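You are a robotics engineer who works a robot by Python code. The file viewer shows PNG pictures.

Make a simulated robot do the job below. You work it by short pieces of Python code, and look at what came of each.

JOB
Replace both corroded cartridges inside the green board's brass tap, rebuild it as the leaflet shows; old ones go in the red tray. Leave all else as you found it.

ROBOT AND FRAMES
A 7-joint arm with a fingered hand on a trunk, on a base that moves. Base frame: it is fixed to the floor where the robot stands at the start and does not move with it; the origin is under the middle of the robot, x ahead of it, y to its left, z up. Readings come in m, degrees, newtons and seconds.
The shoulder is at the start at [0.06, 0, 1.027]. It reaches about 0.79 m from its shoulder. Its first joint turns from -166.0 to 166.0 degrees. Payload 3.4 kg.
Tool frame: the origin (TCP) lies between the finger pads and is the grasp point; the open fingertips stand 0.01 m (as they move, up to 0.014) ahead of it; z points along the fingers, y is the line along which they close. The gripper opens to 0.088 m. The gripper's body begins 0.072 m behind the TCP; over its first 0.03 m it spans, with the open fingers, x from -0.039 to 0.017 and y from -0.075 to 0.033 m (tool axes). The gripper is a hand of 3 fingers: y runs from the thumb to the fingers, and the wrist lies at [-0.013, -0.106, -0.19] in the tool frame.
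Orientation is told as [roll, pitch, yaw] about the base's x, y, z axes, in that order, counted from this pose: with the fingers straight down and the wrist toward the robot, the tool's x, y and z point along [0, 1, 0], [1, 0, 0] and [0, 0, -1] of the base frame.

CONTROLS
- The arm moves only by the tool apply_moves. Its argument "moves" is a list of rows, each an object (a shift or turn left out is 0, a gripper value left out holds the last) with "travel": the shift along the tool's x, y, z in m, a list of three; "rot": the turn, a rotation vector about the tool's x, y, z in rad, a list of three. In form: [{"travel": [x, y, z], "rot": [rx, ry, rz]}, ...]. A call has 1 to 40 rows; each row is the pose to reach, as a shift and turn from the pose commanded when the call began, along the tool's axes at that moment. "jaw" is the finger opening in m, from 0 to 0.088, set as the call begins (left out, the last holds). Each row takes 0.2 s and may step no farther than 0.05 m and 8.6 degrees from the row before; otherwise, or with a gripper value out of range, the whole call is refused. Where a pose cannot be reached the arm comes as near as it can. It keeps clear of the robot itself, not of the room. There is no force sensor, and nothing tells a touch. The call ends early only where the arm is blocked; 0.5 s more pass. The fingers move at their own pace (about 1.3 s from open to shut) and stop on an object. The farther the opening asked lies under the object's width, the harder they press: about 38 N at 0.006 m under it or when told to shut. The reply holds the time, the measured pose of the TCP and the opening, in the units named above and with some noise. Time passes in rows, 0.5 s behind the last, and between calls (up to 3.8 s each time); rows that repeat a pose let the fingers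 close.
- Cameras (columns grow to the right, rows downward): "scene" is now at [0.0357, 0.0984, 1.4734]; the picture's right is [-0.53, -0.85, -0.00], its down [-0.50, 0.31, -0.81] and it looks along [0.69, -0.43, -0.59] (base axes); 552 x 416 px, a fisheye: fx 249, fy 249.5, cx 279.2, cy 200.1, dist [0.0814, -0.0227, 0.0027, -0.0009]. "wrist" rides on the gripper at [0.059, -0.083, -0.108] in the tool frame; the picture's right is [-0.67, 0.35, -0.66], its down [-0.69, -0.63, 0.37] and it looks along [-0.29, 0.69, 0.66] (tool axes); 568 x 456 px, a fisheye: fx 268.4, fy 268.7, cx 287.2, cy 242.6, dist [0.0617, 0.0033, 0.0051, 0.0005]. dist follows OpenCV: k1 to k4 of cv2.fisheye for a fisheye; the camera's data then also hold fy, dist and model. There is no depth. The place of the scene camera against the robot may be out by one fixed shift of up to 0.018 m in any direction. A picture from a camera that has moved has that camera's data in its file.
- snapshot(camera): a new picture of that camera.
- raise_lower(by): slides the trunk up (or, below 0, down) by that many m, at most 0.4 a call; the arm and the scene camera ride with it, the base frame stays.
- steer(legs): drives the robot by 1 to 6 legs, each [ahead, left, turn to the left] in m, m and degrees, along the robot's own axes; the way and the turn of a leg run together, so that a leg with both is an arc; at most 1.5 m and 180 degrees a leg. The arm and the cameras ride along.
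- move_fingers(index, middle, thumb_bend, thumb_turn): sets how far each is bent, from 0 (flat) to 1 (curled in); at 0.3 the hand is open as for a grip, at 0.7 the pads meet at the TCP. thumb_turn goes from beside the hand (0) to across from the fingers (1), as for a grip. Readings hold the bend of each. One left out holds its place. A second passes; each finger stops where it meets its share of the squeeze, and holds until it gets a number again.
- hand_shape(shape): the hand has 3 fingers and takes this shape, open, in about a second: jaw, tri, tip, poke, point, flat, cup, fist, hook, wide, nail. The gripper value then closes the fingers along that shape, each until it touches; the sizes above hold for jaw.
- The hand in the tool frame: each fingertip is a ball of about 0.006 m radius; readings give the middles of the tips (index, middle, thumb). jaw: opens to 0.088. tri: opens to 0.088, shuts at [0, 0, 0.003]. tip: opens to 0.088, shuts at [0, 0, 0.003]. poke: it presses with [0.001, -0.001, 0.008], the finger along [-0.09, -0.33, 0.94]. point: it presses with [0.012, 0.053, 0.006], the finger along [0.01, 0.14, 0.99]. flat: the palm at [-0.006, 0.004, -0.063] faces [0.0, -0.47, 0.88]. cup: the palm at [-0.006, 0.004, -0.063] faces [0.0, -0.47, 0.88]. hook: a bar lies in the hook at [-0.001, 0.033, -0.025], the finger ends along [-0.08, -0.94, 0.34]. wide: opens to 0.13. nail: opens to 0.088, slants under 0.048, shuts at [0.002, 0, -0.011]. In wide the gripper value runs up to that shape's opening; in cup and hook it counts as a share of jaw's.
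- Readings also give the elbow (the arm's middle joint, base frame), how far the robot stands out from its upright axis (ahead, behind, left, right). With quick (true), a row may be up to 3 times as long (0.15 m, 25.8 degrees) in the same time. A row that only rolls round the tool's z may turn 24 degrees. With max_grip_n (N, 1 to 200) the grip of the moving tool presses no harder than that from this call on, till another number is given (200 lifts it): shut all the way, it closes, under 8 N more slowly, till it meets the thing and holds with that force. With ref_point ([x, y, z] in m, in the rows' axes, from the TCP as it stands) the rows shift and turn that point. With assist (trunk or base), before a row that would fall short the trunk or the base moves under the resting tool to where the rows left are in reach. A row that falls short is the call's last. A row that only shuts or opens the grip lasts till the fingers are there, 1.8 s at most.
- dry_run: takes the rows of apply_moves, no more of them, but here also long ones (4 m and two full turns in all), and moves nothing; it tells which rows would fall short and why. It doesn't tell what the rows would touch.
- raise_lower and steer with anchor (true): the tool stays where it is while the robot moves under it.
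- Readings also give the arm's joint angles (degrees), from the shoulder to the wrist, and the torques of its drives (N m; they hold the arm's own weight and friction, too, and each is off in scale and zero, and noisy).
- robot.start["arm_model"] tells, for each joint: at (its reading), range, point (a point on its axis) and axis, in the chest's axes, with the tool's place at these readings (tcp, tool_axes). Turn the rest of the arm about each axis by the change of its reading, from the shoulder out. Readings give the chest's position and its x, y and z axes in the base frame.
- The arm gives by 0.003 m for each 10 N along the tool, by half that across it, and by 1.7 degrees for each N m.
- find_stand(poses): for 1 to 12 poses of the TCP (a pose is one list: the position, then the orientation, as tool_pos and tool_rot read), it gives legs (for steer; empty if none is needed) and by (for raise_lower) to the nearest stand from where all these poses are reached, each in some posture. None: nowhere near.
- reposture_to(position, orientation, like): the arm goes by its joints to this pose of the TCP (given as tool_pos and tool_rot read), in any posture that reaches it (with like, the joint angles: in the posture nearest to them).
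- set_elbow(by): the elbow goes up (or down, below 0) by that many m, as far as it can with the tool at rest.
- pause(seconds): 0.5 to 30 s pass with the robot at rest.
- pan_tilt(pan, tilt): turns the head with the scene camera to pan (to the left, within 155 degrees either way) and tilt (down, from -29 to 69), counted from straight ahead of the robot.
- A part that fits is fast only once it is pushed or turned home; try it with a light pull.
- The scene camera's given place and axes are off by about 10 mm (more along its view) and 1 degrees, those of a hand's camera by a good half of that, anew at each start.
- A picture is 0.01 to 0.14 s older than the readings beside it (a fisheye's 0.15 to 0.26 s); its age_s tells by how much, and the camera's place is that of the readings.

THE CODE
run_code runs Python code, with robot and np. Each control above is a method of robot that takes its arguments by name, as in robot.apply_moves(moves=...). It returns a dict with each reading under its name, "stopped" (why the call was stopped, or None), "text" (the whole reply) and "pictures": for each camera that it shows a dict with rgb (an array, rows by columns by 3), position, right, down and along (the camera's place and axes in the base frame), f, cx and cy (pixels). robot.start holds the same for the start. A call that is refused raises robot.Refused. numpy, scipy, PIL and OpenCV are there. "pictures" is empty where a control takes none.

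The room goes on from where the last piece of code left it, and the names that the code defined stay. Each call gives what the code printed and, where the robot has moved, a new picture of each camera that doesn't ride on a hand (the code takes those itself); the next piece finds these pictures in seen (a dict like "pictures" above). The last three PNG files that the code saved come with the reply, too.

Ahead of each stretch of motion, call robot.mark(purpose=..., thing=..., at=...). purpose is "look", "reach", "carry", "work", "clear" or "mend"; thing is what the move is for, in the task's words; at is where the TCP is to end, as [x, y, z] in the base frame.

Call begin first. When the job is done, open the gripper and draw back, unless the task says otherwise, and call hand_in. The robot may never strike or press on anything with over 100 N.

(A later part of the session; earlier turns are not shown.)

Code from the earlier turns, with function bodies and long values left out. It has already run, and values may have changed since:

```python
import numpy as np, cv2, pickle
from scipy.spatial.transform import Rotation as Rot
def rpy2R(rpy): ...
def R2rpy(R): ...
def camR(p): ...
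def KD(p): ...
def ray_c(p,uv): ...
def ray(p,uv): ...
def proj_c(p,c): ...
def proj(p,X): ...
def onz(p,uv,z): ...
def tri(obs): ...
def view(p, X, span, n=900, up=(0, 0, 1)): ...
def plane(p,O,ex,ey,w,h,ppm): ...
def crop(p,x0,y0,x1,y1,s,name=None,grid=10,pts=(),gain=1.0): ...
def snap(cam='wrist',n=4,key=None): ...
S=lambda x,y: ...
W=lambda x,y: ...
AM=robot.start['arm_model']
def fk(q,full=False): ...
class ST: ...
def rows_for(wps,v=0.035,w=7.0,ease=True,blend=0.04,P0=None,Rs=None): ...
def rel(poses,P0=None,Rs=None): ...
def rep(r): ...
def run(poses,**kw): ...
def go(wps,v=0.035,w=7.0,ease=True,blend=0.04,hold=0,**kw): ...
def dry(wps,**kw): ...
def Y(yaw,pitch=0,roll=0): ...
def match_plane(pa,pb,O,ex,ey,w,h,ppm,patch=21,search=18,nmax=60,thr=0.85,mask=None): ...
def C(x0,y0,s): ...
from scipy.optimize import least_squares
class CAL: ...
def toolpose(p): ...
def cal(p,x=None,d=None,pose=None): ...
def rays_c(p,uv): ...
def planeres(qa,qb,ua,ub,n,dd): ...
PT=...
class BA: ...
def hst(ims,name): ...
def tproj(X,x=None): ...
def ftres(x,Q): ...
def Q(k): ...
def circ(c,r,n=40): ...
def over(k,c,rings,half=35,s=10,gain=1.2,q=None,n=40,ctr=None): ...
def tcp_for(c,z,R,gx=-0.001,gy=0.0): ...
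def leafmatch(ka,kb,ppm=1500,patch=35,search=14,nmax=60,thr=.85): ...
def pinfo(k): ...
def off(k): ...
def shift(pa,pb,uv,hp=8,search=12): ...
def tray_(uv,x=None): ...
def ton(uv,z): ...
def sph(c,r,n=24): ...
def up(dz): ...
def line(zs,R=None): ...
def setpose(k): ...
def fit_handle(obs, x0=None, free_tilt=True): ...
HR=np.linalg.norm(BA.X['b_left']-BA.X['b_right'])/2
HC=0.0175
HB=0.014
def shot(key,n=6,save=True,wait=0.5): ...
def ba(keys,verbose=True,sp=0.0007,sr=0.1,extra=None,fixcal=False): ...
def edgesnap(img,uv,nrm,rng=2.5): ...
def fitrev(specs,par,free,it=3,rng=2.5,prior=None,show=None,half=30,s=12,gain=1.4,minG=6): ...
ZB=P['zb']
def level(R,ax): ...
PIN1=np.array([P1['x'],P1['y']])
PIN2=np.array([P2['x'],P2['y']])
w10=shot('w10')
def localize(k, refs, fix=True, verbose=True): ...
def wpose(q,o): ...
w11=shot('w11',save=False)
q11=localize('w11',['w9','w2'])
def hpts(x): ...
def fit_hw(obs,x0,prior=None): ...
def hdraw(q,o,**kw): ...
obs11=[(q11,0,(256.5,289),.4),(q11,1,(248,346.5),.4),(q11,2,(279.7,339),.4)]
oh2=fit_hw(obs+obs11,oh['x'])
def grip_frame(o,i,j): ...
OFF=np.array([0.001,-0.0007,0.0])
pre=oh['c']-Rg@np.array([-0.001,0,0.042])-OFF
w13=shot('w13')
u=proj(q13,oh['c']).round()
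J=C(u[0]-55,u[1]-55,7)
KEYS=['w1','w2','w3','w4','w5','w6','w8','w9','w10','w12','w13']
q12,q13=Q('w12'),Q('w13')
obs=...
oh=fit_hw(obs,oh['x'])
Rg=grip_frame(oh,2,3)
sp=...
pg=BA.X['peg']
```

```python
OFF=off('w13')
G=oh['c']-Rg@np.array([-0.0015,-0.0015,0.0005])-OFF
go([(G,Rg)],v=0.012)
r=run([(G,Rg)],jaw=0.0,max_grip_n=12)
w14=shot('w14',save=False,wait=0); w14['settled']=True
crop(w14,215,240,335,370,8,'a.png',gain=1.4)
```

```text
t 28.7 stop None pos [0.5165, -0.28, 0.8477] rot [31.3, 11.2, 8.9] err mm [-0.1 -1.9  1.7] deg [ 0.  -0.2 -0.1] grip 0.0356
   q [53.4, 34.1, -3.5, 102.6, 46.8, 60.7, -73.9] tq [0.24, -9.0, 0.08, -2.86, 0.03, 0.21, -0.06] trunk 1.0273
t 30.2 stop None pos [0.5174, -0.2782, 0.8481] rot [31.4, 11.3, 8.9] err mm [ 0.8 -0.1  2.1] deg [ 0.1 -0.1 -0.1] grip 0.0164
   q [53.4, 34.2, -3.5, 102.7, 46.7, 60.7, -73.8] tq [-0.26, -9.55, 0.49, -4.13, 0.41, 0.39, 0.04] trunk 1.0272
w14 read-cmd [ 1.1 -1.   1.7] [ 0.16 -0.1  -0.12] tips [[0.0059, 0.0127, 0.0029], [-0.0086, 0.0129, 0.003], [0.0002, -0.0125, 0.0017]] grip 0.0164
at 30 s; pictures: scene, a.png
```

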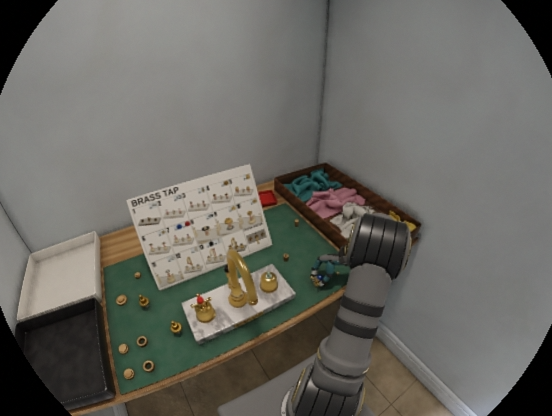

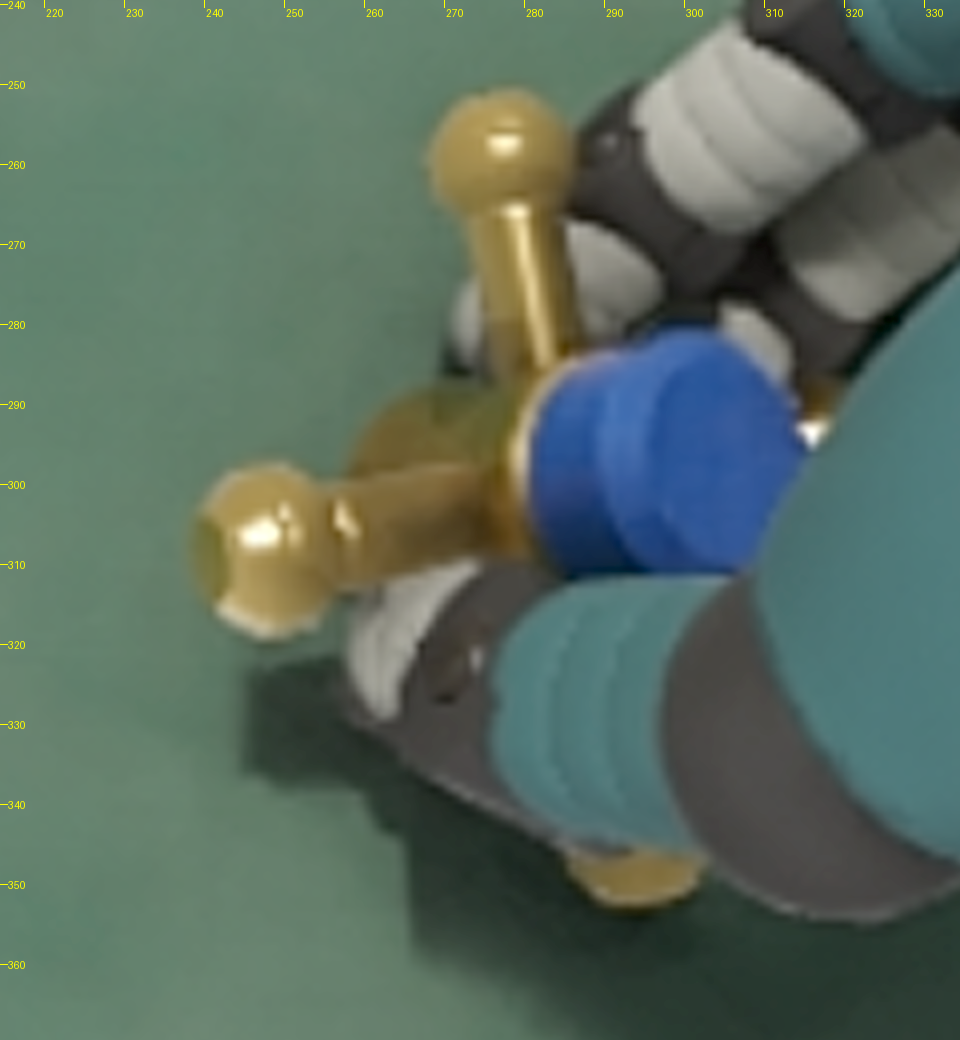

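```python
R=Y(53)
tg=np.array([PIN1[0],PIN1[1],0.872])-np.array([0.0015,-0.0006,0])
robot.mark(purpose='mend',thing='blue handle',at=[float(PIN1[0]),float(PIN1[1]),0.843])
go([(ST.P+np.array([0.002,-0.004,0.018]),Rg),(tg,R)],v=0.012,blend=0.01)
w15=shot('w15',save=False); q15=localize('w15',['w9','w2'])
crop(w15,215,240,335,370,8,'a.png',gain=1.4)
```

```text
t 33.2 stop None pos [0.5122, -0.2722, 0.8718] rot [0.0, 0.0, 53.0] err mm [ 0.6  0.1 -0.2] deg [-0. -0.  0.] grip 0.0158
   q [57.4, 24.0, 4.8, 109.7, 41.2, 59.8, -123.4] tq [-0.04, -8.72, 0.76, -4.03, 0.4, 0.34, -0.02] trunk 1.0272
w15 read-cmd [ 0.7 -0.6 -0.1] [ 0.06  0.1  -0.  ] tips [[0.0046, 0.0121, 0.0028], [-0.0086, 0.0129, 0.003], [0.0002, -0.0125, 0.0017]] grip 0.0158
w15 n [60, 60] d [0.8 0.5 0.3] [-0.   -0.03 -0.02] off [ 1.5 -0.1  0.2] rms 0.05
at 34 s; pictures: scene, a.png
```

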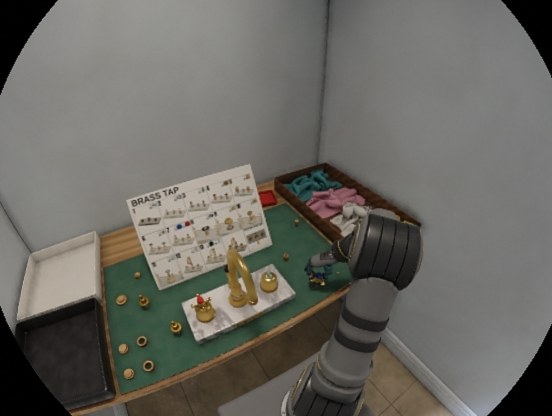

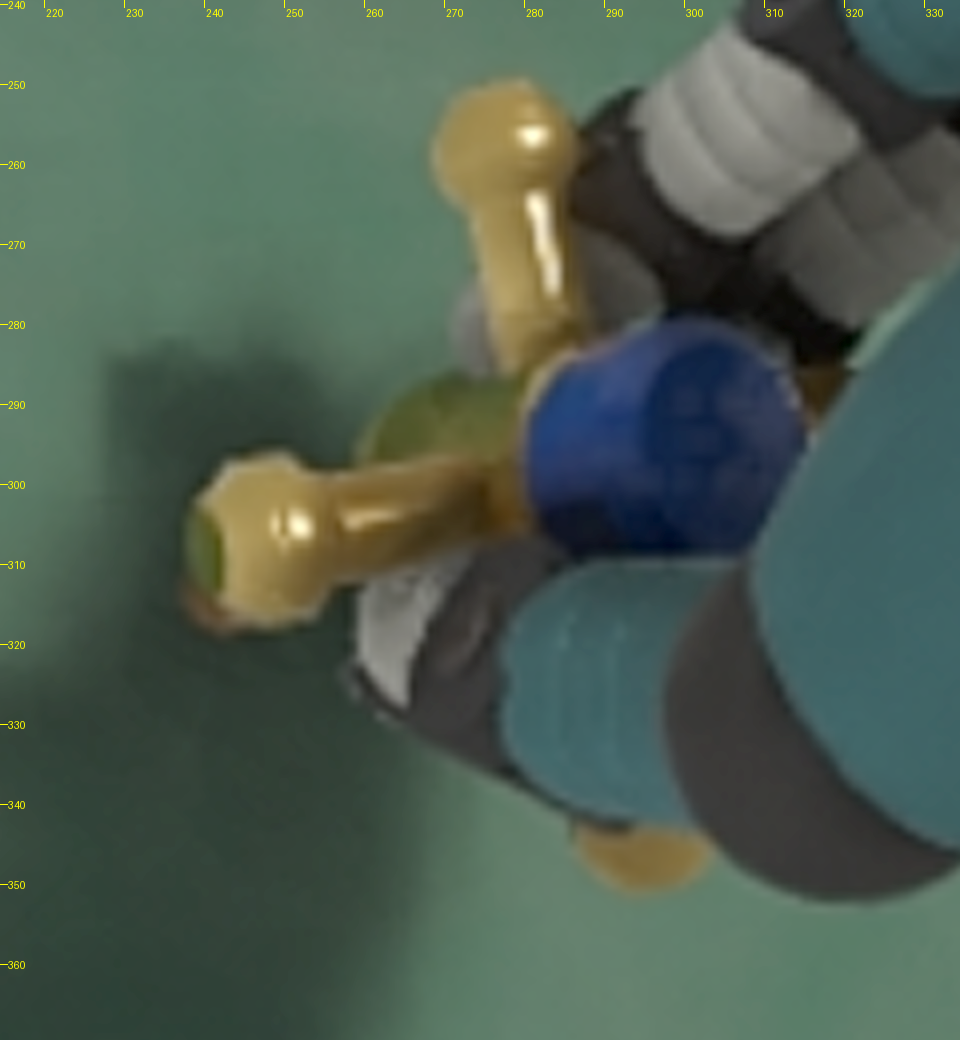

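```python
K=C(215,240,8)
o15=fit_handle({0:K(504,152),3:K(262,541),2:K(641,820),'cap':K(724,446)})
wpose(q15,o15)
q8,q9=Q('w8'),Q('w9')
P1=fitrev([(q8,'r','zt',(60,300)),(q8,'r',ZB,(-70,70)),(q9,'r',ZB,(-70,70))],dict(x=PIN1[0],y=PIN1[1],r=0.0035,zt=ZB+0.007),['x','y','r','zt'],half=14,s=18,rng=1.5,prior={'zt':(ZB+0.0073,0.0002)})
P2=fitrev([(q8,'r','zt',(0,350)),(q8,'r','zb',(-70,70)),(q9,'r','zt',(0,350)),(q9,'r','zb',(-70,70)),(Q('w13'),'r','zt',(0,350)),(Q('w10'),'r','zt',(0,350)),(Q('w10'),'r','zb',(-70,70))],dict(x=PIN2[0],y=PIN2[1]+0.001,r=0.0035,zt=ZB+0.007,zb=ZB),['x','y','r','zt','zb'],show='c.png',half=10,s=18,rng=1.5)
PIN1=np.array([P1['x'],P1['y']]); PIN2=np.array([P2['x'],P2['y']])
def hover(q,o):
    c0=(o[0]+o[2])/2; pts=[]
    for z,rr,col in ((HB,0.0103,(255,0,0)),(-HC,0.0072,(255,255,255)),(-HC+0.003,0.009,(0,255,255)),(-HC+0.010,0.009,(0,255,255))):
        pts+=[(*u,col) for u in tproj(c0+(circ([0,0,z],rr)@o['R'].T))]
    for i in range(4): pts+=[(*u,(255,0,255)) for u in tproj(sph(o[i],0.0053))]
    return pts
crop(w15,215,240,335,370,8,'a.png',gain=1.4,pts=hover(q15,o15)+[(*u,(0,0,0)) for z in (ZB,0.8355) for u in proj(q15,circ([*PIN1,z],0.0034,20))])
```

```text
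centre [-1.9  0.7 -0.6] +- [0.3 0.4 0.5] tilt,yaw [-9.5 -2.7 43.2] +- [0.8 0.8 0.4] res [-0.4 -0.5  0.9 -0.4  0.1  0.6 -1.2  0.5 -1.1 -0.3] bot [-2.6  3.  13.2]
bot [ 0.5169 -0.2715  0.859 ] axis tilt deg [7.8 6. ] arm az 100.1
{'x': '0.5133+-0.13', 'y': '-0.2725+-0.06', 'r': '0.0034+-0.07', 'zt': '0.8350+-0.35'} rms 0.49
{'x': '0.5261+-0.12', 'y': '-0.3613+-0.06', 'r': '0.0033+-0.02', 'zt': '0.8358+-0.18', 'zb': '0.8287+-0.20'} rms 0.24
at 34 s; pictures: c.png, a.png
```

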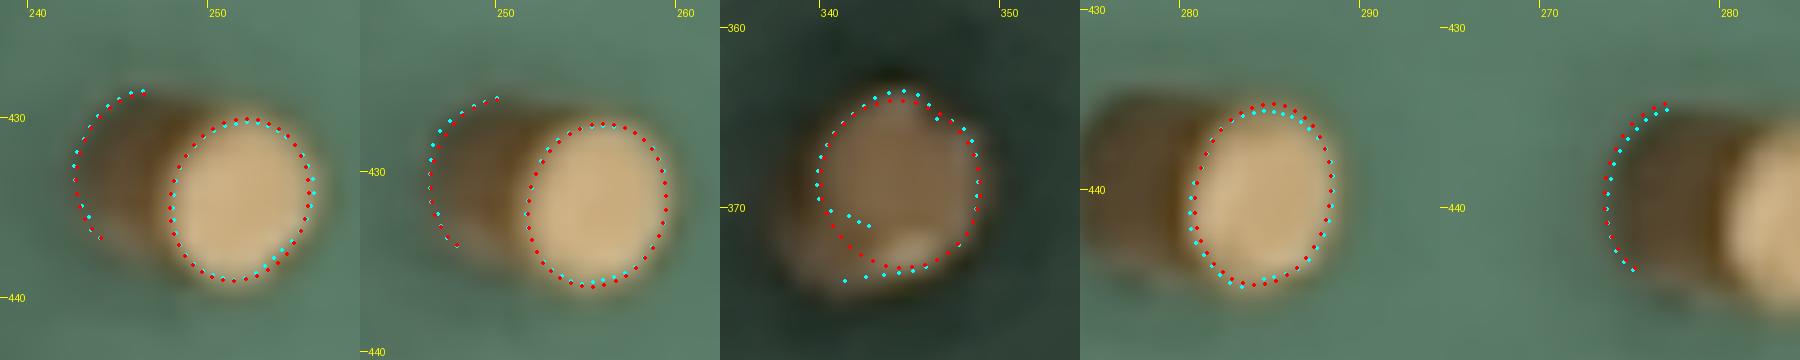

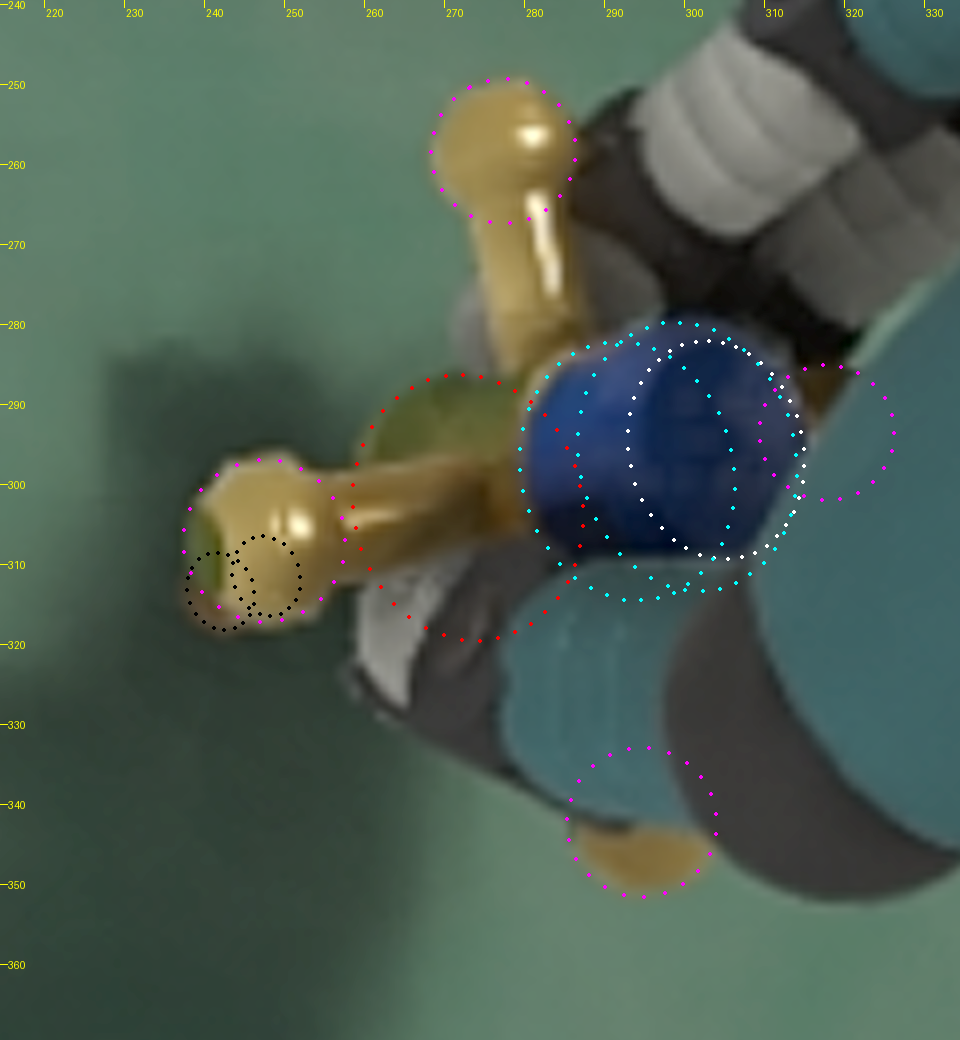

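```python
Rl=level(Y(53),o15['R'][:,2]); OFF=np.array([0.0013,-0.0003,0.0006])
tg=np.array([*PIN1,0.8378])-Rl@o15['bot']-OFF; print(tg,R2rpy(Rl))
go([(tg,Rl)],v=0.010)
w16=shot('w16',save=False); q16=localize('w16',['w9','w2'])
print([shift(w15,w16,uv,hp=9) for uv in [(277,258),(247,307),(295,293)]])
wpose(q16,o15); print(PIN1)
crop(w16,215,240,335,370,8,'a.png',gain=1.4,pts=hover(q16,o15)+[(*u,(0,0,0)) for z in (ZB,0.8355) for u in proj(q16,circ([*PIN1,z],0.0034,20))])
```

```text
[ 0.50996816 -0.27163883  0.85086284] [ 2.76564884  9.5372715  53.23075797]
t 35.3 stop None pos [0.5105, -0.2732, 0.8517] rot [2.6, 9.7, 53.2] err mm [ 0.5 -1.6  0.8] deg [-0.2 -0.  -0. ] grip 0.0153
   q [50.9, 25.4, 2.8, 108.8, 32.5, 54.6, -113.5] tq [0.12, -8.93, 0.57, -3.96, 0.34, 0.18, -0.03] trunk 1.0272
w16 read-cmd [ 1.1 -1.6  1.1] [-0.13 -0.04 -0.  ] tips [[0.0046, 0.0121, 0.0028], [-0.0086, 0.0129, 0.003], [0.0002, -0.0125, 0.0017]] grip 0.0153
w16 n [60, 60] d [ 0.4  0.7 -0.3] [-0.07  0.   -0.  ] off [ 1.6 -0.9  0.8] rms 0.06
[array([-0.11,  0.14,  0.91]), array([-0.43,  0.16,  0.79]), array([0.07, 0.24, 0.96])]
bot [ 0.5135 -0.2731  0.838 ] axis tilt deg [ 0.  -0.2] arm az 99.8
[ 0.51326644 -0.27248042]
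at 36 s; pictures: scene, a.png
```

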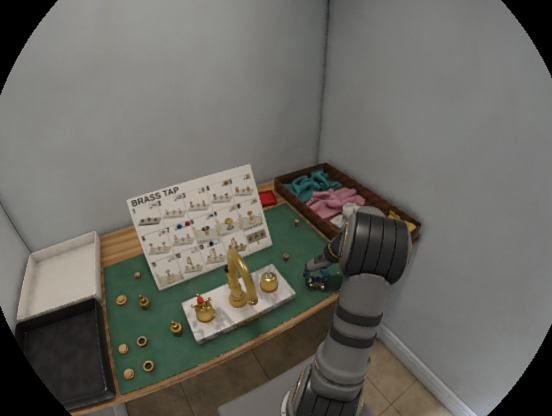

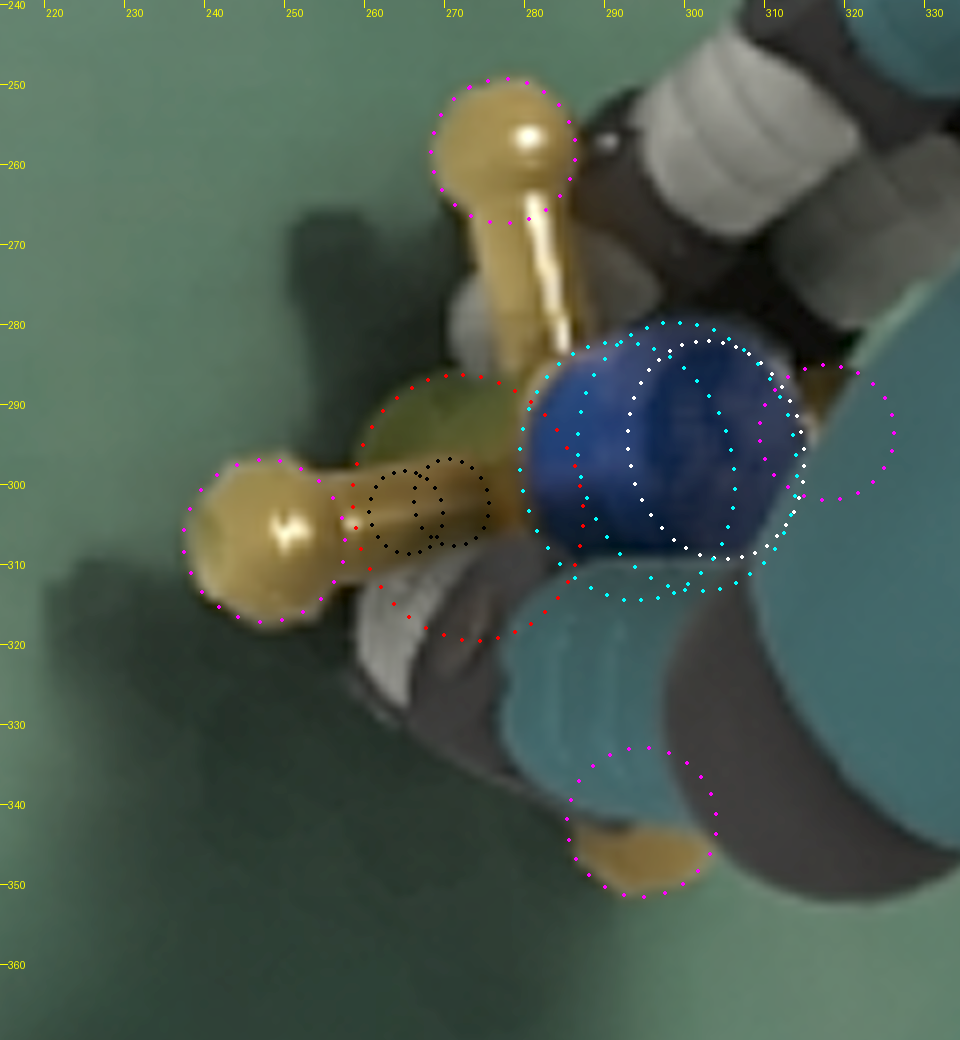

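```python
def jac(rd):
    q=rd['joint angles']; Rc=np.array(rd['chest axes']).T; R=np.eye(3); t=np.zeros(3); ax=[]; pt=[]
    for i in range(7):
        a=np.array(AM['axis'][i]); a=a/np.linalg.norm(a); p=np.array(AM['point'][i]); ax.append(R@a); pt.append(R@p+t)
        Ri=Rot.from_rotvec(a*np.radians(q[i]-AM['at'][i])).as_matrix(); t=t+R@(p-Ri@p); R=R@Ri
    P=R@np.array(AM['tcp'])+t
    return np.array([Rc@np.cross(ax[i],P-pt[i]) for i in range(7)])
def force(rd,rd0):
    dt=np.array(rd['joint torques'])-np.array(rd0['joint torques']); w=1/np.array([0.15,0.3,0.15,0.25,0.05,0.07,0.03])
    return np.round(-np.linalg.lstsq(jac(rd)*w[:,None],dt*w,rcond=None)[0],1)
print('earlier',force(w11['rd'],w10['rd']))
P0=ST.P.copy()
r=run([(P0+np.array(d)*1e-3,ST.R) for d in [(-0.2,0.6,-1.5),(-0.2,0.6,-3),(-0.2,0.6,-4.5),(-0.2,0.6,-5.5)]])
w17=shot('w17',save=False); q17=localize('w17',['w9','w2'])
print('F',force(w17['rd'],w16['rd']),[shift(w16,w17,uv,hp=9) for uv in [(277,258),(247,307),(295,293)]])
wpose(q17,o15)
crop(w17,215,240,335,370,8,'a.png',gain=1.4,pts=hover(q17,o15))
```

```text
earlier [-3.2  1.2 18. ]
t 36.8 stop None pos [0.5103, -0.2712, 0.8462] rot [2.6, 9.6, 53.2] err mm [ 0.5 -0.2  0.8] deg [-0.1 -0.1 -0. ] grip 0.0153
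   q [50.9, 26.0, 2.9, 109.1, 32.8, 53.7, -114.0] tq [0.32, -8.43, 0.42, -4.14, 0.31, 0.2, -0.03] trunk 1.0272
w17 read-cmd [ 1.1 -0.1  0.7] [-0.12 -0.06  0.03] tips [[0.0046, 0.0121, 0.0028], [-0.0086, 0.0129, 0.003], [0.0002, -0.0125, 0.0017]] grip 0.0153
w17 n [60, 60] d [ 0.5 -0.1 -0. ] [-0.07  0.   -0.03] off [ 1.6 -0.2  0.7] rms 0.05
F [ 0.1 -0.1 -0.1] [array([ 0.09, -0.03,  0.98]), array([0.07, 0.01, 0.99]), array([-0.02,  0.09,  1.  ])]
bot [ 0.5134 -0.2718  0.8324] axis tilt deg [ 0.1 -0.2] arm az 99.7
at 37 s; pictures: scene, a.png
```

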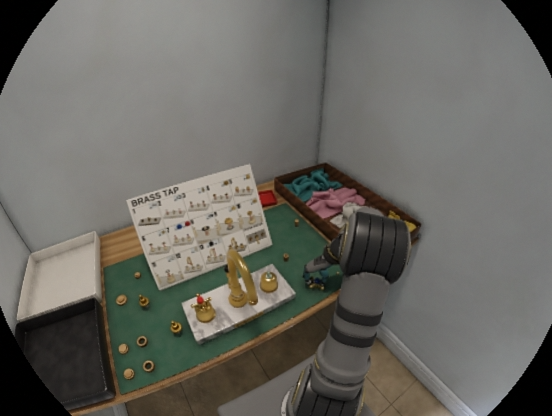

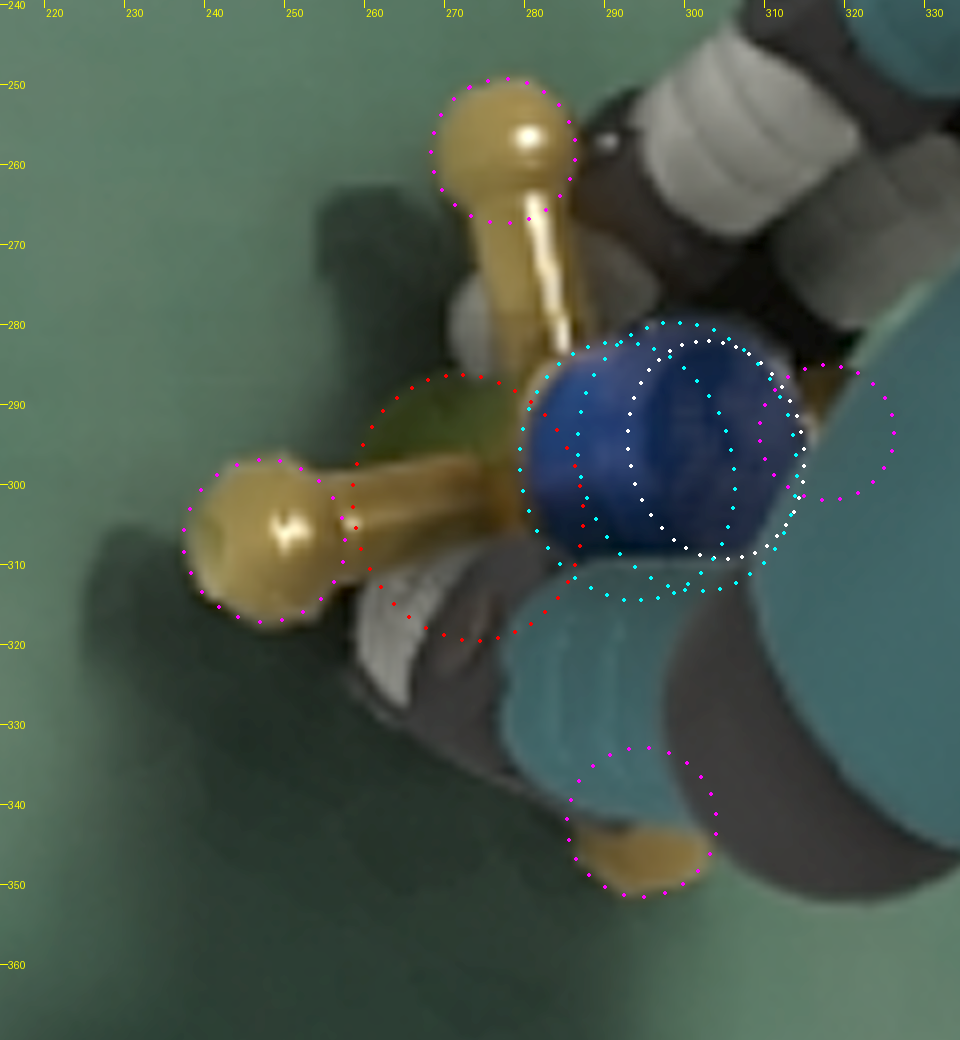

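```python
r=run(line([-0.0015,-0.003,-0.0045]))
print('F',force(r,w16['rd']))
w18=shot('w18',save=False); q18=localize('w18',['w9','w2'])
print('F',force(w18['rd'],w16['rd']),[shift(w16,w18,uv,hp=9) for uv in [(277,258),(247,307),(295,293)]])
wpose(q18,o15)
crop(w18,215,240,335,370,8,'a.png',gain=1.4,pts=hover(q18,o15))
# the bell, from the views at hand
q=[Q(k) for k in ('w9','w10','w13','w7')]
VB=(BA.X['b_left']+BA.X['b_right'])/2; print(VB)
rg=[(0.028,0.856),(0.025,0.862),(0.0235,0.888),(0.009,0.904),(0.0035,0.917)]
hst([over(k,VB,rg,half=50,s=7) for k in ('w9','w13')],'b.png')
```

```text
t 38.3 stop None pos [0.5108, -0.2704, 0.8404] rot [2.6, 9.6, 53.2] err mm [ 1.   0.6 -0.5] deg [-0.1 -0.1 -0. ] grip 0.0153
   q [50.9, 26.8, 3.1, 109.1, 33.0, 53.1, -114.4] tq [0.11, -8.55, 0.47, -3.91, 0.27, 0.14, -0.03] trunk 1.0272
F [-0.2  0.1  1.1]
w18 read-cmd [1.5 0.5 0. ] [-0.15 -0.05  0.  ] tips [[0.0046, 0.0121, 0.0028], [-0.0091, 0.0119, 0.0035], [0.0002, -0.0125, 0.0017]] grip 0.0153
w18 n [60, 60] d [ 0.5 -0.3  0.2] [-0.03 -0.02 -0.03] off [2.  0.2 0.2] rms 0.08
F [0.2 0.2 0.2] [array([ 0.13, -0.06,  0.96]), array([ 0.13, -0.  ,  0.98]), array([ 0.04, -0.04,  0.99])]
bot [ 0.5138 -0.2714  0.8275] axis tilt deg [ 0.1 -0.2] arm az 99.7
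[ 0.55759023 -0.1305369   0.91743462]
at 39 s; pictures: scene, a.png, b.png
```

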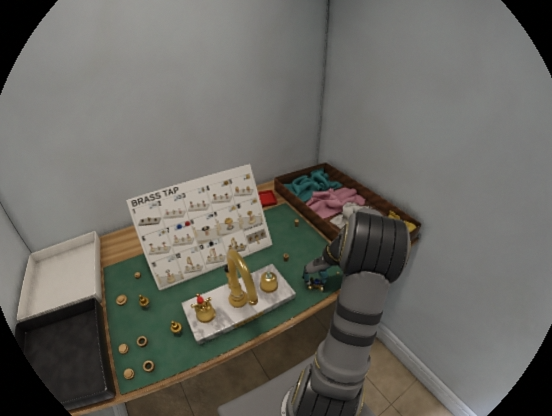

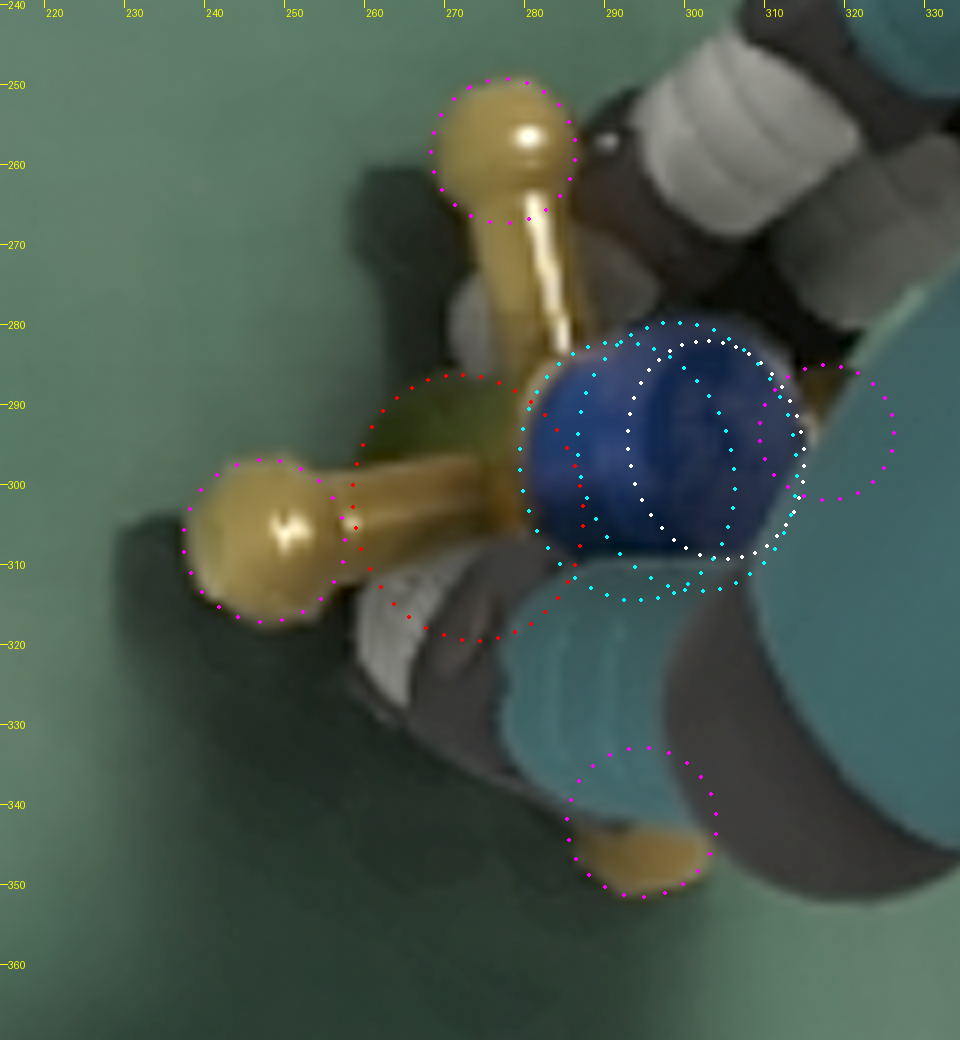

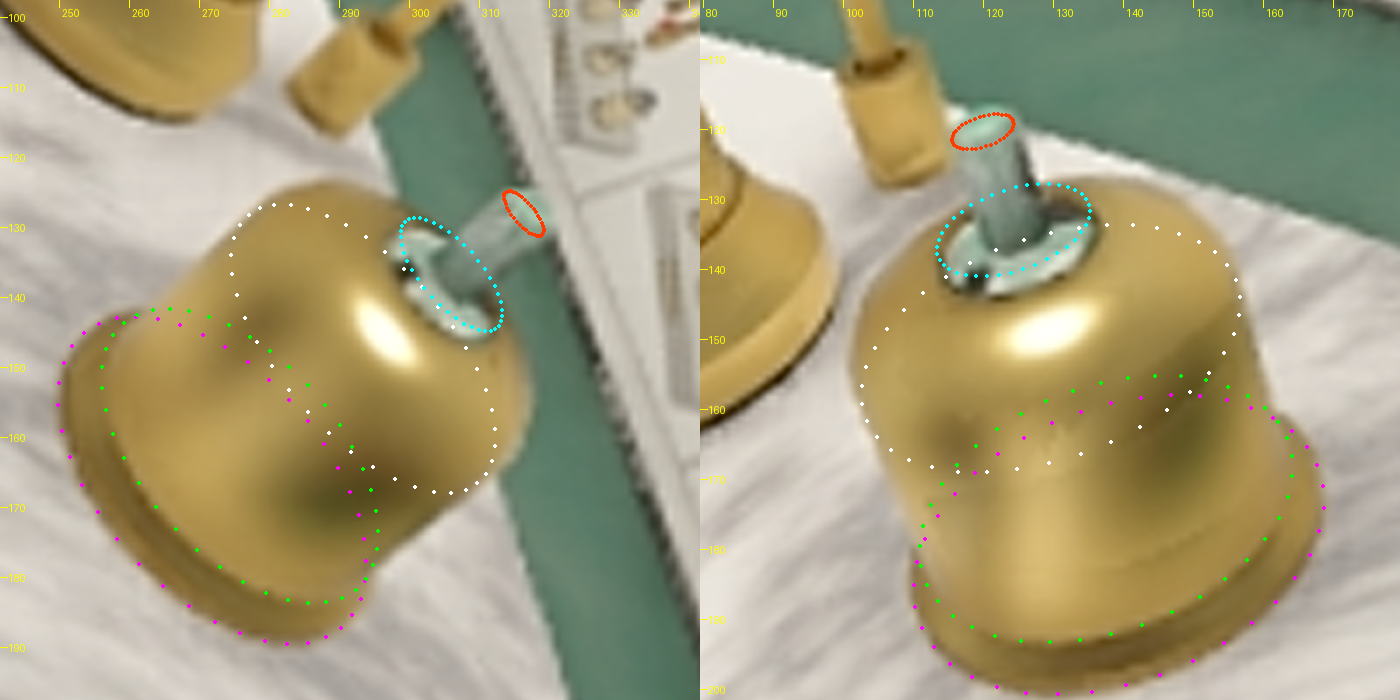

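```python
qs=[Q(k) for k in ('w9','w10','w13','w4','w6')]
sp=[(q,'r','z',(-70,70)) for q in qs]+[(q,'rw',(0.868,0.885),s_) for q in qs[:3] for s_ in (1,-1)]
Pb=fitrev(sp,dict(x=VB[0],y=VB[1],r=0.028,z=0.856,rw=0.0245),['x','y','r','z','rw'],show='b.png',half=45,s=4)
VR=np.array([Pb['x'],Pb['y']]); ZS=Pb['z']
HB_rest=(ST.P.copy(),ST.R.copy())
robot.mark(purpose='clear',thing='blue handle',at=[0.511,-0.271,0.885])
run(line([0.0,0.001,0.004,0.012,0.024,0.038]),jaw=0.035)
R=Y(53); OFF=np.array([0.0019,0.0002,0.0005])
G=tcp_for(VR,0.880,R,gx=-0.001)-OFF
robot.mark(purpose='reach',thing='right bell cover',at=[float(v) for v in G])
go([([0.52,-0.24,0.925],R),(G+[0,-0.02,0.066],R),(G+[0,0,0.055],R)],v=0.025,jaw=0.072)
w19=shot('w19'); q19=localize('w19',['w6','w2'])
hst([over('w19',VR,[(0.028,ZS),(0.0245,0.888),(0.0035,0.918)],half=60,s=7)],'a.png')
```

```text
{'x': '0.5579+-0.10', 'y': '-0.1306+-0.12', 'r': '0.0279+-0.09', 'z': '0.8555+-0.14', 'rw': '0.0239+-0.05'} rms 0.36
t 41.6 stop None pos [0.5117, -0.2723, 0.877] rot [2.6, 9.6, 53.2] err mm [ 1.9 -1.3 -1.9] deg [-0.1 -0.1 -0. ] grip 0.0365
   q [50.5, 22.1, 2.5, 107.9, 31.4, 58.2, -110.9] tq [-0.03, -8.39, 0.33, -4.56, 0.19, 0.27, 0.04] trunk 1.0272
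t 43.8 stop None pos [0.5564, -0.131, 0.9352] rot [0.0, -0.1, 53.0] err mm [ 1.2 -0.9  0.7] deg [ 0.1 -0.1  0. ] grip 0.0714
   q [42.4, 8.3, 12.3, 118.0, 44.5, 52.7, -102.7] tq [-0.12, -5.98, 0.53, -4.36, 0.45, 0.05, -0.03] trunk 1.0272
w19 read-cmd [ 1.5 -0.9  0.8] [ 0.06 -0.09 -0.03] tips [[0.0042, 0.042, 0.0032], [-0.0091, 0.0418, 0.002], [-0.0012, -0.0431, 0.002]] grip 0.0714
w19 n [50, 44] d [ 0.3  0.7 -0.4] [ 0.03  0.04 -0.  ] off [ 1.7 -0.2  0.4] rms 0.21
at 44 s; pictures: scene, b.png, w.png, a.png
```

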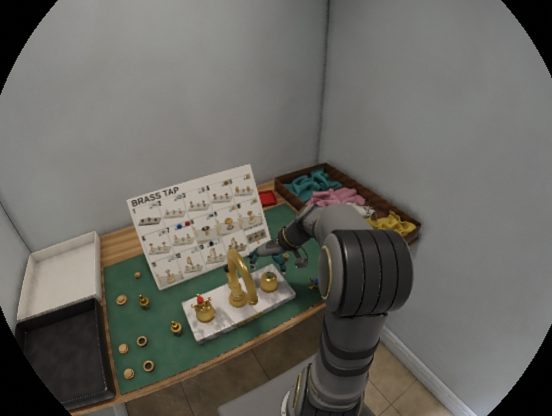

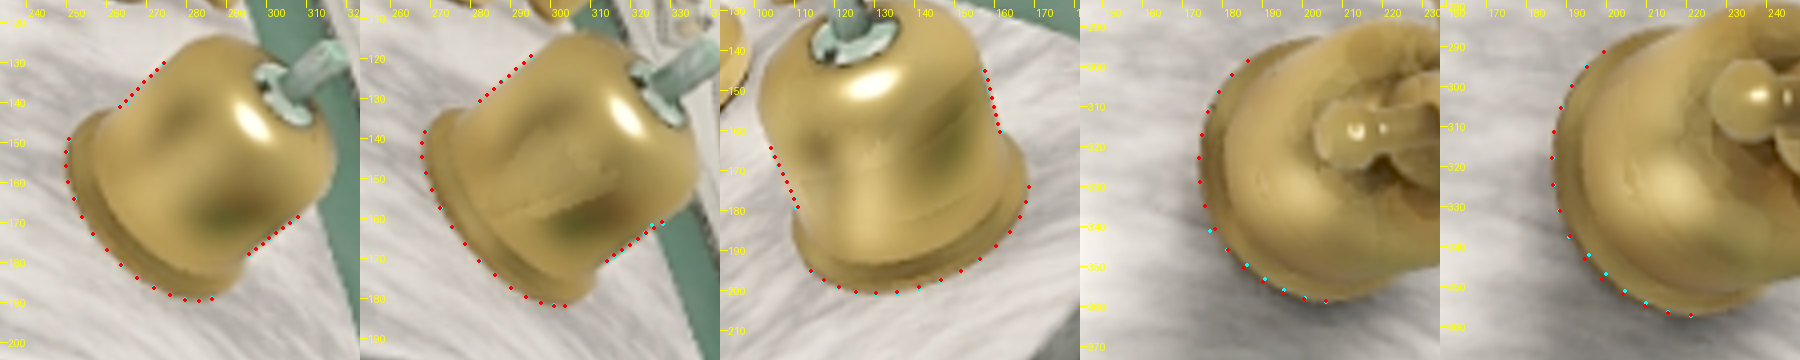

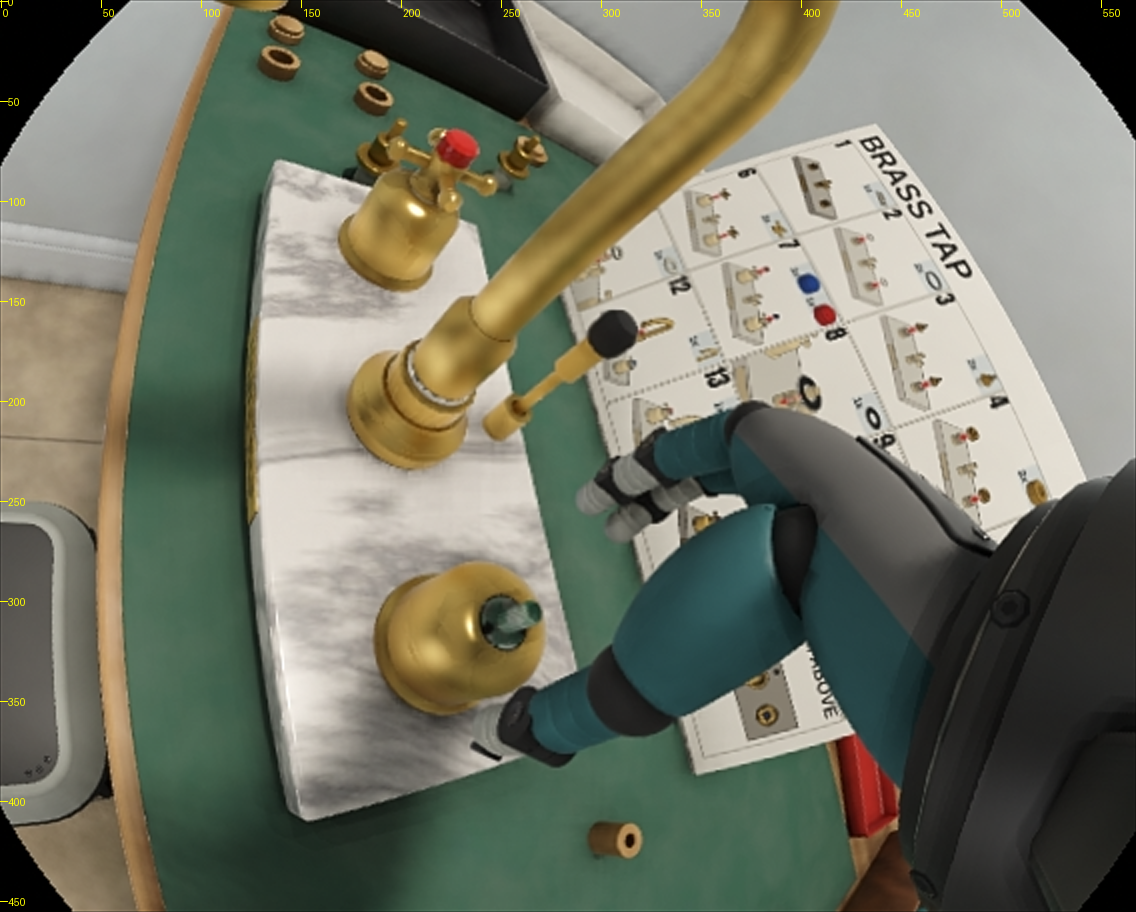

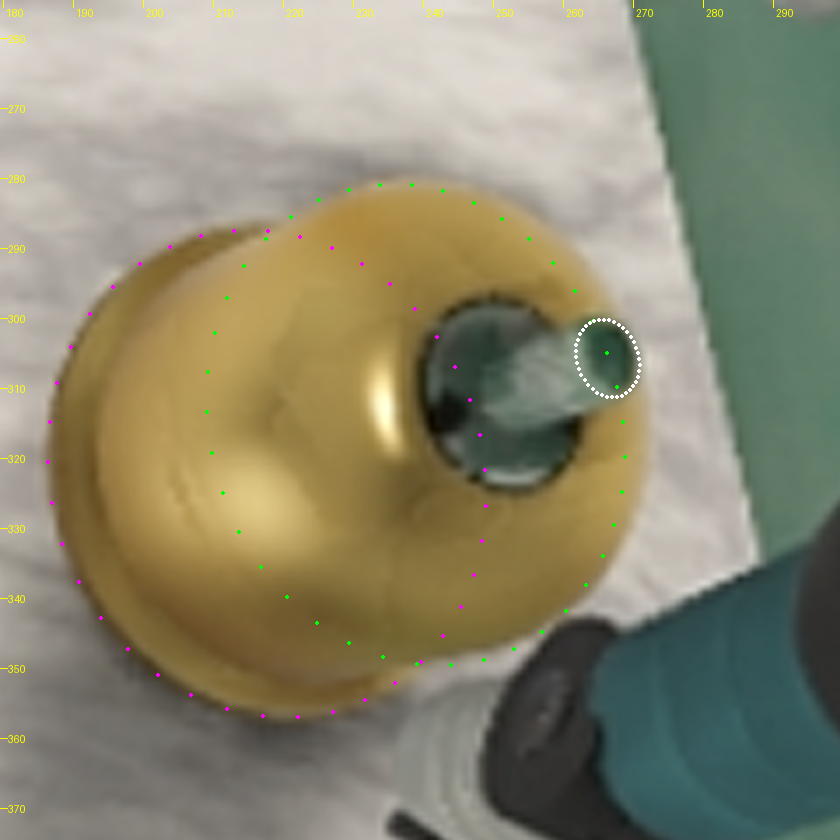

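```python
go([(G,R)],v=0.018)
robot.mark(purpose='work',thing='right bell cover',at=[float(v) for v in G+[0,0,0.07]])
r=run([(G,R)],jaw=0.0,max_grip_n=15)
w20=shot('w20',save=False,wait=0); w20['settled']=True; q20=localize('w20',['w6','w2'])
GR_bell=(G.copy(),R.copy())
r=run(line([0.0015,0.003,0.005,0.008]))
w21=shot('w21',save=False); q21=localize('w21',['w6','w2'])
print('F',force(w21['rd'],w20['rd']))
hst([crop(w20,210,225,340,370,6,gain=1.3),crop(w21,210,225,340,370,6,gain=1.3)],'a.png')
```

```text
t 45.7 stop None pos [0.5569, -0.1301, 0.8791] rot [0.0, -0.2, 52.9] err mm [ 1.7  0.  -0.4] deg [ 0.2 -0.1 -0.1] grip 0.0714
   q [42.7, 15.5, 12.8, 120.8, 49.0, 45.2, -111.4] tq [0.36, -6.55, 0.7, -3.86, 0.4, 0.14, -0.04] trunk 1.0272
t 47.5 stop None pos [0.5568, -0.1301, 0.8788] rot [0.0, -0.2, 52.9] err mm [ 1.6  0.  -0.7] deg [ 0.2 -0.1 -0.1] grip 0.0413
   q [42.7, 15.5, 12.8, 120.9, 49.0, 45.2, -111.4] tq [-0.07, -6.99, 0.75, -4.44, 0.37, 0.26, 0.03] trunk 1.0272
w20 read-cmd [ 1.7 -0.7  0. ] [ 0.17 -0.08 -0.05] tips [[0.0057, 0.0274, 0.0031], [-0.0099, 0.0264, 0.0029], [-0.0003, -0.0282, 0.0012]] grip 0.0413
w20 n [45, 51] d [-0.   0.4  0.5] [-0.06 -0.01  0.04] off [ 1.7 -0.3  0.5] rms 0.14
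t 48.9 stop None pos [0.5573, -0.1293, 0.888] rot [0.0, -0.1, 52.9] err mm [2.1 0.8 0.5] deg [ 0.1 -0.1 -0.1] grip 0.0405
   q [42.6, 14.3, 12.7, 120.7, 48.4, 46.1, -110.2] tq [0.03, -7.71, 0.63, -4.48, 0.41, 0.37, 0.06] trunk 1.0272
w21 read-cmd [1.3 0.7 0.7] [ 0.1  -0.06 -0.09] tips [[0.0047, 0.0257, 0.0034], [-0.0101, 0.0259, 0.0024], [-0.0003, -0.0282, 0.0012]] grip 0.0405
w21 n [45, 49] d [-0.2 -0.4 -0.7] [-0.03  0.02  0.03] off [ 1.2  0.3 -0. ] rms 0.12
F [-0.1  0.3 -1.1]
at 49 s; pictures: scene, a.png
```

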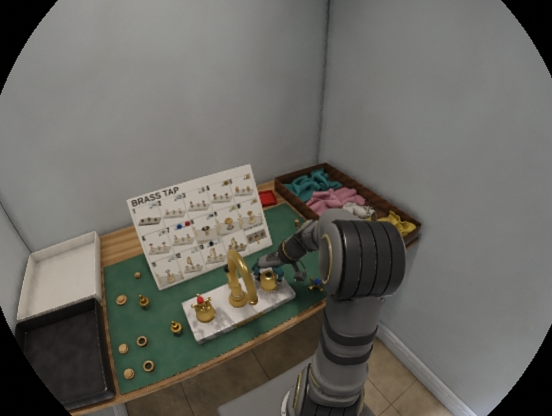

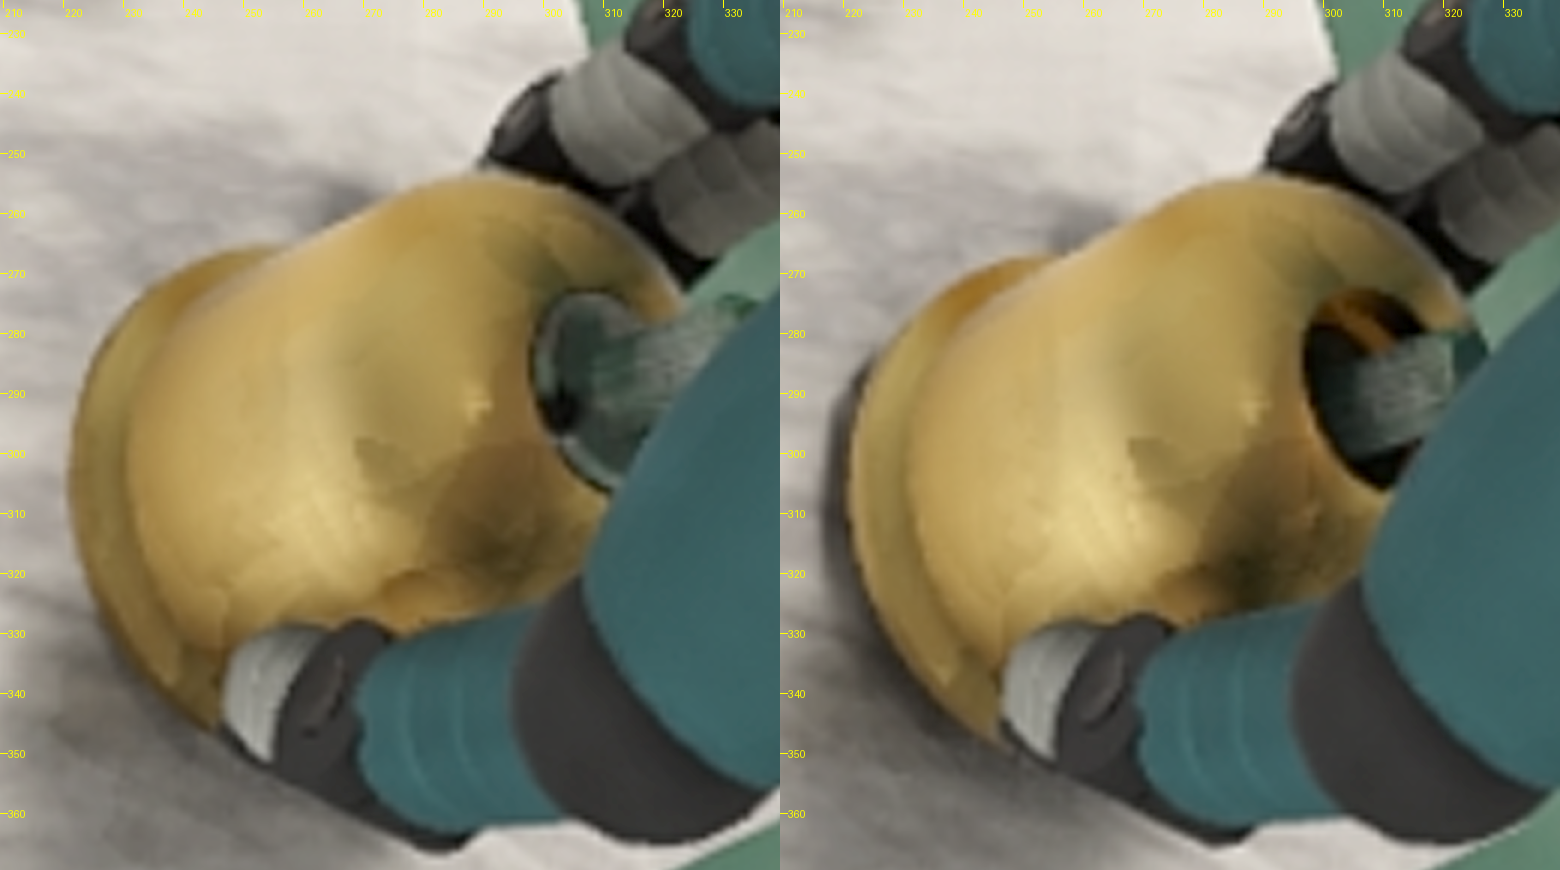

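```python
BELL_R=np.array([0.625,-0.335])
G=GR_bell[0]; D_=np.array([BELL_R[0]-VR[0],BELL_R[1]-VR[1],ZB-ZS]); T=G+D_
robot.mark(purpose='carry',thing='right bell cover',at=[float(v) for v in T])
ps=line([0.006,0.016,0.030,0.045,0.058])
P0=ps[-1][0]
ps+=rows_for([(G+[0,0,0.078],R),(G+[0.02,-0.06,0.08],R),(T+[0,0,0.05],R),(T+[0,0,0.008],R)],v=0.028,P0=P0,Rs=R,blend=0.02)
ps+=[(T+[0,0,0.004],R),(T+[0,0,0.001],R),(T+[0,0,-0.0005],R)]
r=run(ps)
w22=shot('w22'); q22=localize('w22',['w9','w2'])
print('F',force(w22['rd'],w21['rd']),[shift(w21,w22,uv,hp=9) for uv in [(225,300),(297,280),(245,270)]])
u=proj(q22,[*VR,0.885]).round()
crop(w22,u[0]-40,u[1]-40,u[0]+40,u[1]+40,12,'a.png',gain=1.3)
```

```text
t 53.8 stop None pos [0.6222, -0.3357, 0.8516] rot [0.1, -0.2, 52.9] err mm [-0.1 -1.1 -0.1] deg [ 0.2 -0.  -0.1] grip 0.0397
   q [52.0, 50.6, 4.3, 69.2, 36.8, 68.0, -110.6] tq [-0.05, -11.95, 1.05, -4.72, 0.49, 0.2, -0.01] trunk 1.0273
w22 read-cmd [ 0.8 -0.6  0.8] [ 0.19 -0.06 -0.02] tips [[0.0047, 0.0257, 0.0034], [-0.0095, 0.0268, 0.0022], [-0.0003, -0.0282, 0.0012]] grip 0.0397
w22 n [60, 60] d [ 1.6 -0.3  0.2] [-0.03  0.   -0.08] off [ 2.5 -0.8  1. ] rms 0.08
F [ 0.5  0.6 -4.1] [array([ 3.13, -3.81,  0.51]), array([ 0.99, -7.12,  0.92]), array([12.  , -4.48,  0.6 ])]
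at 54 s; pictures: scene, w.png, a.png
```

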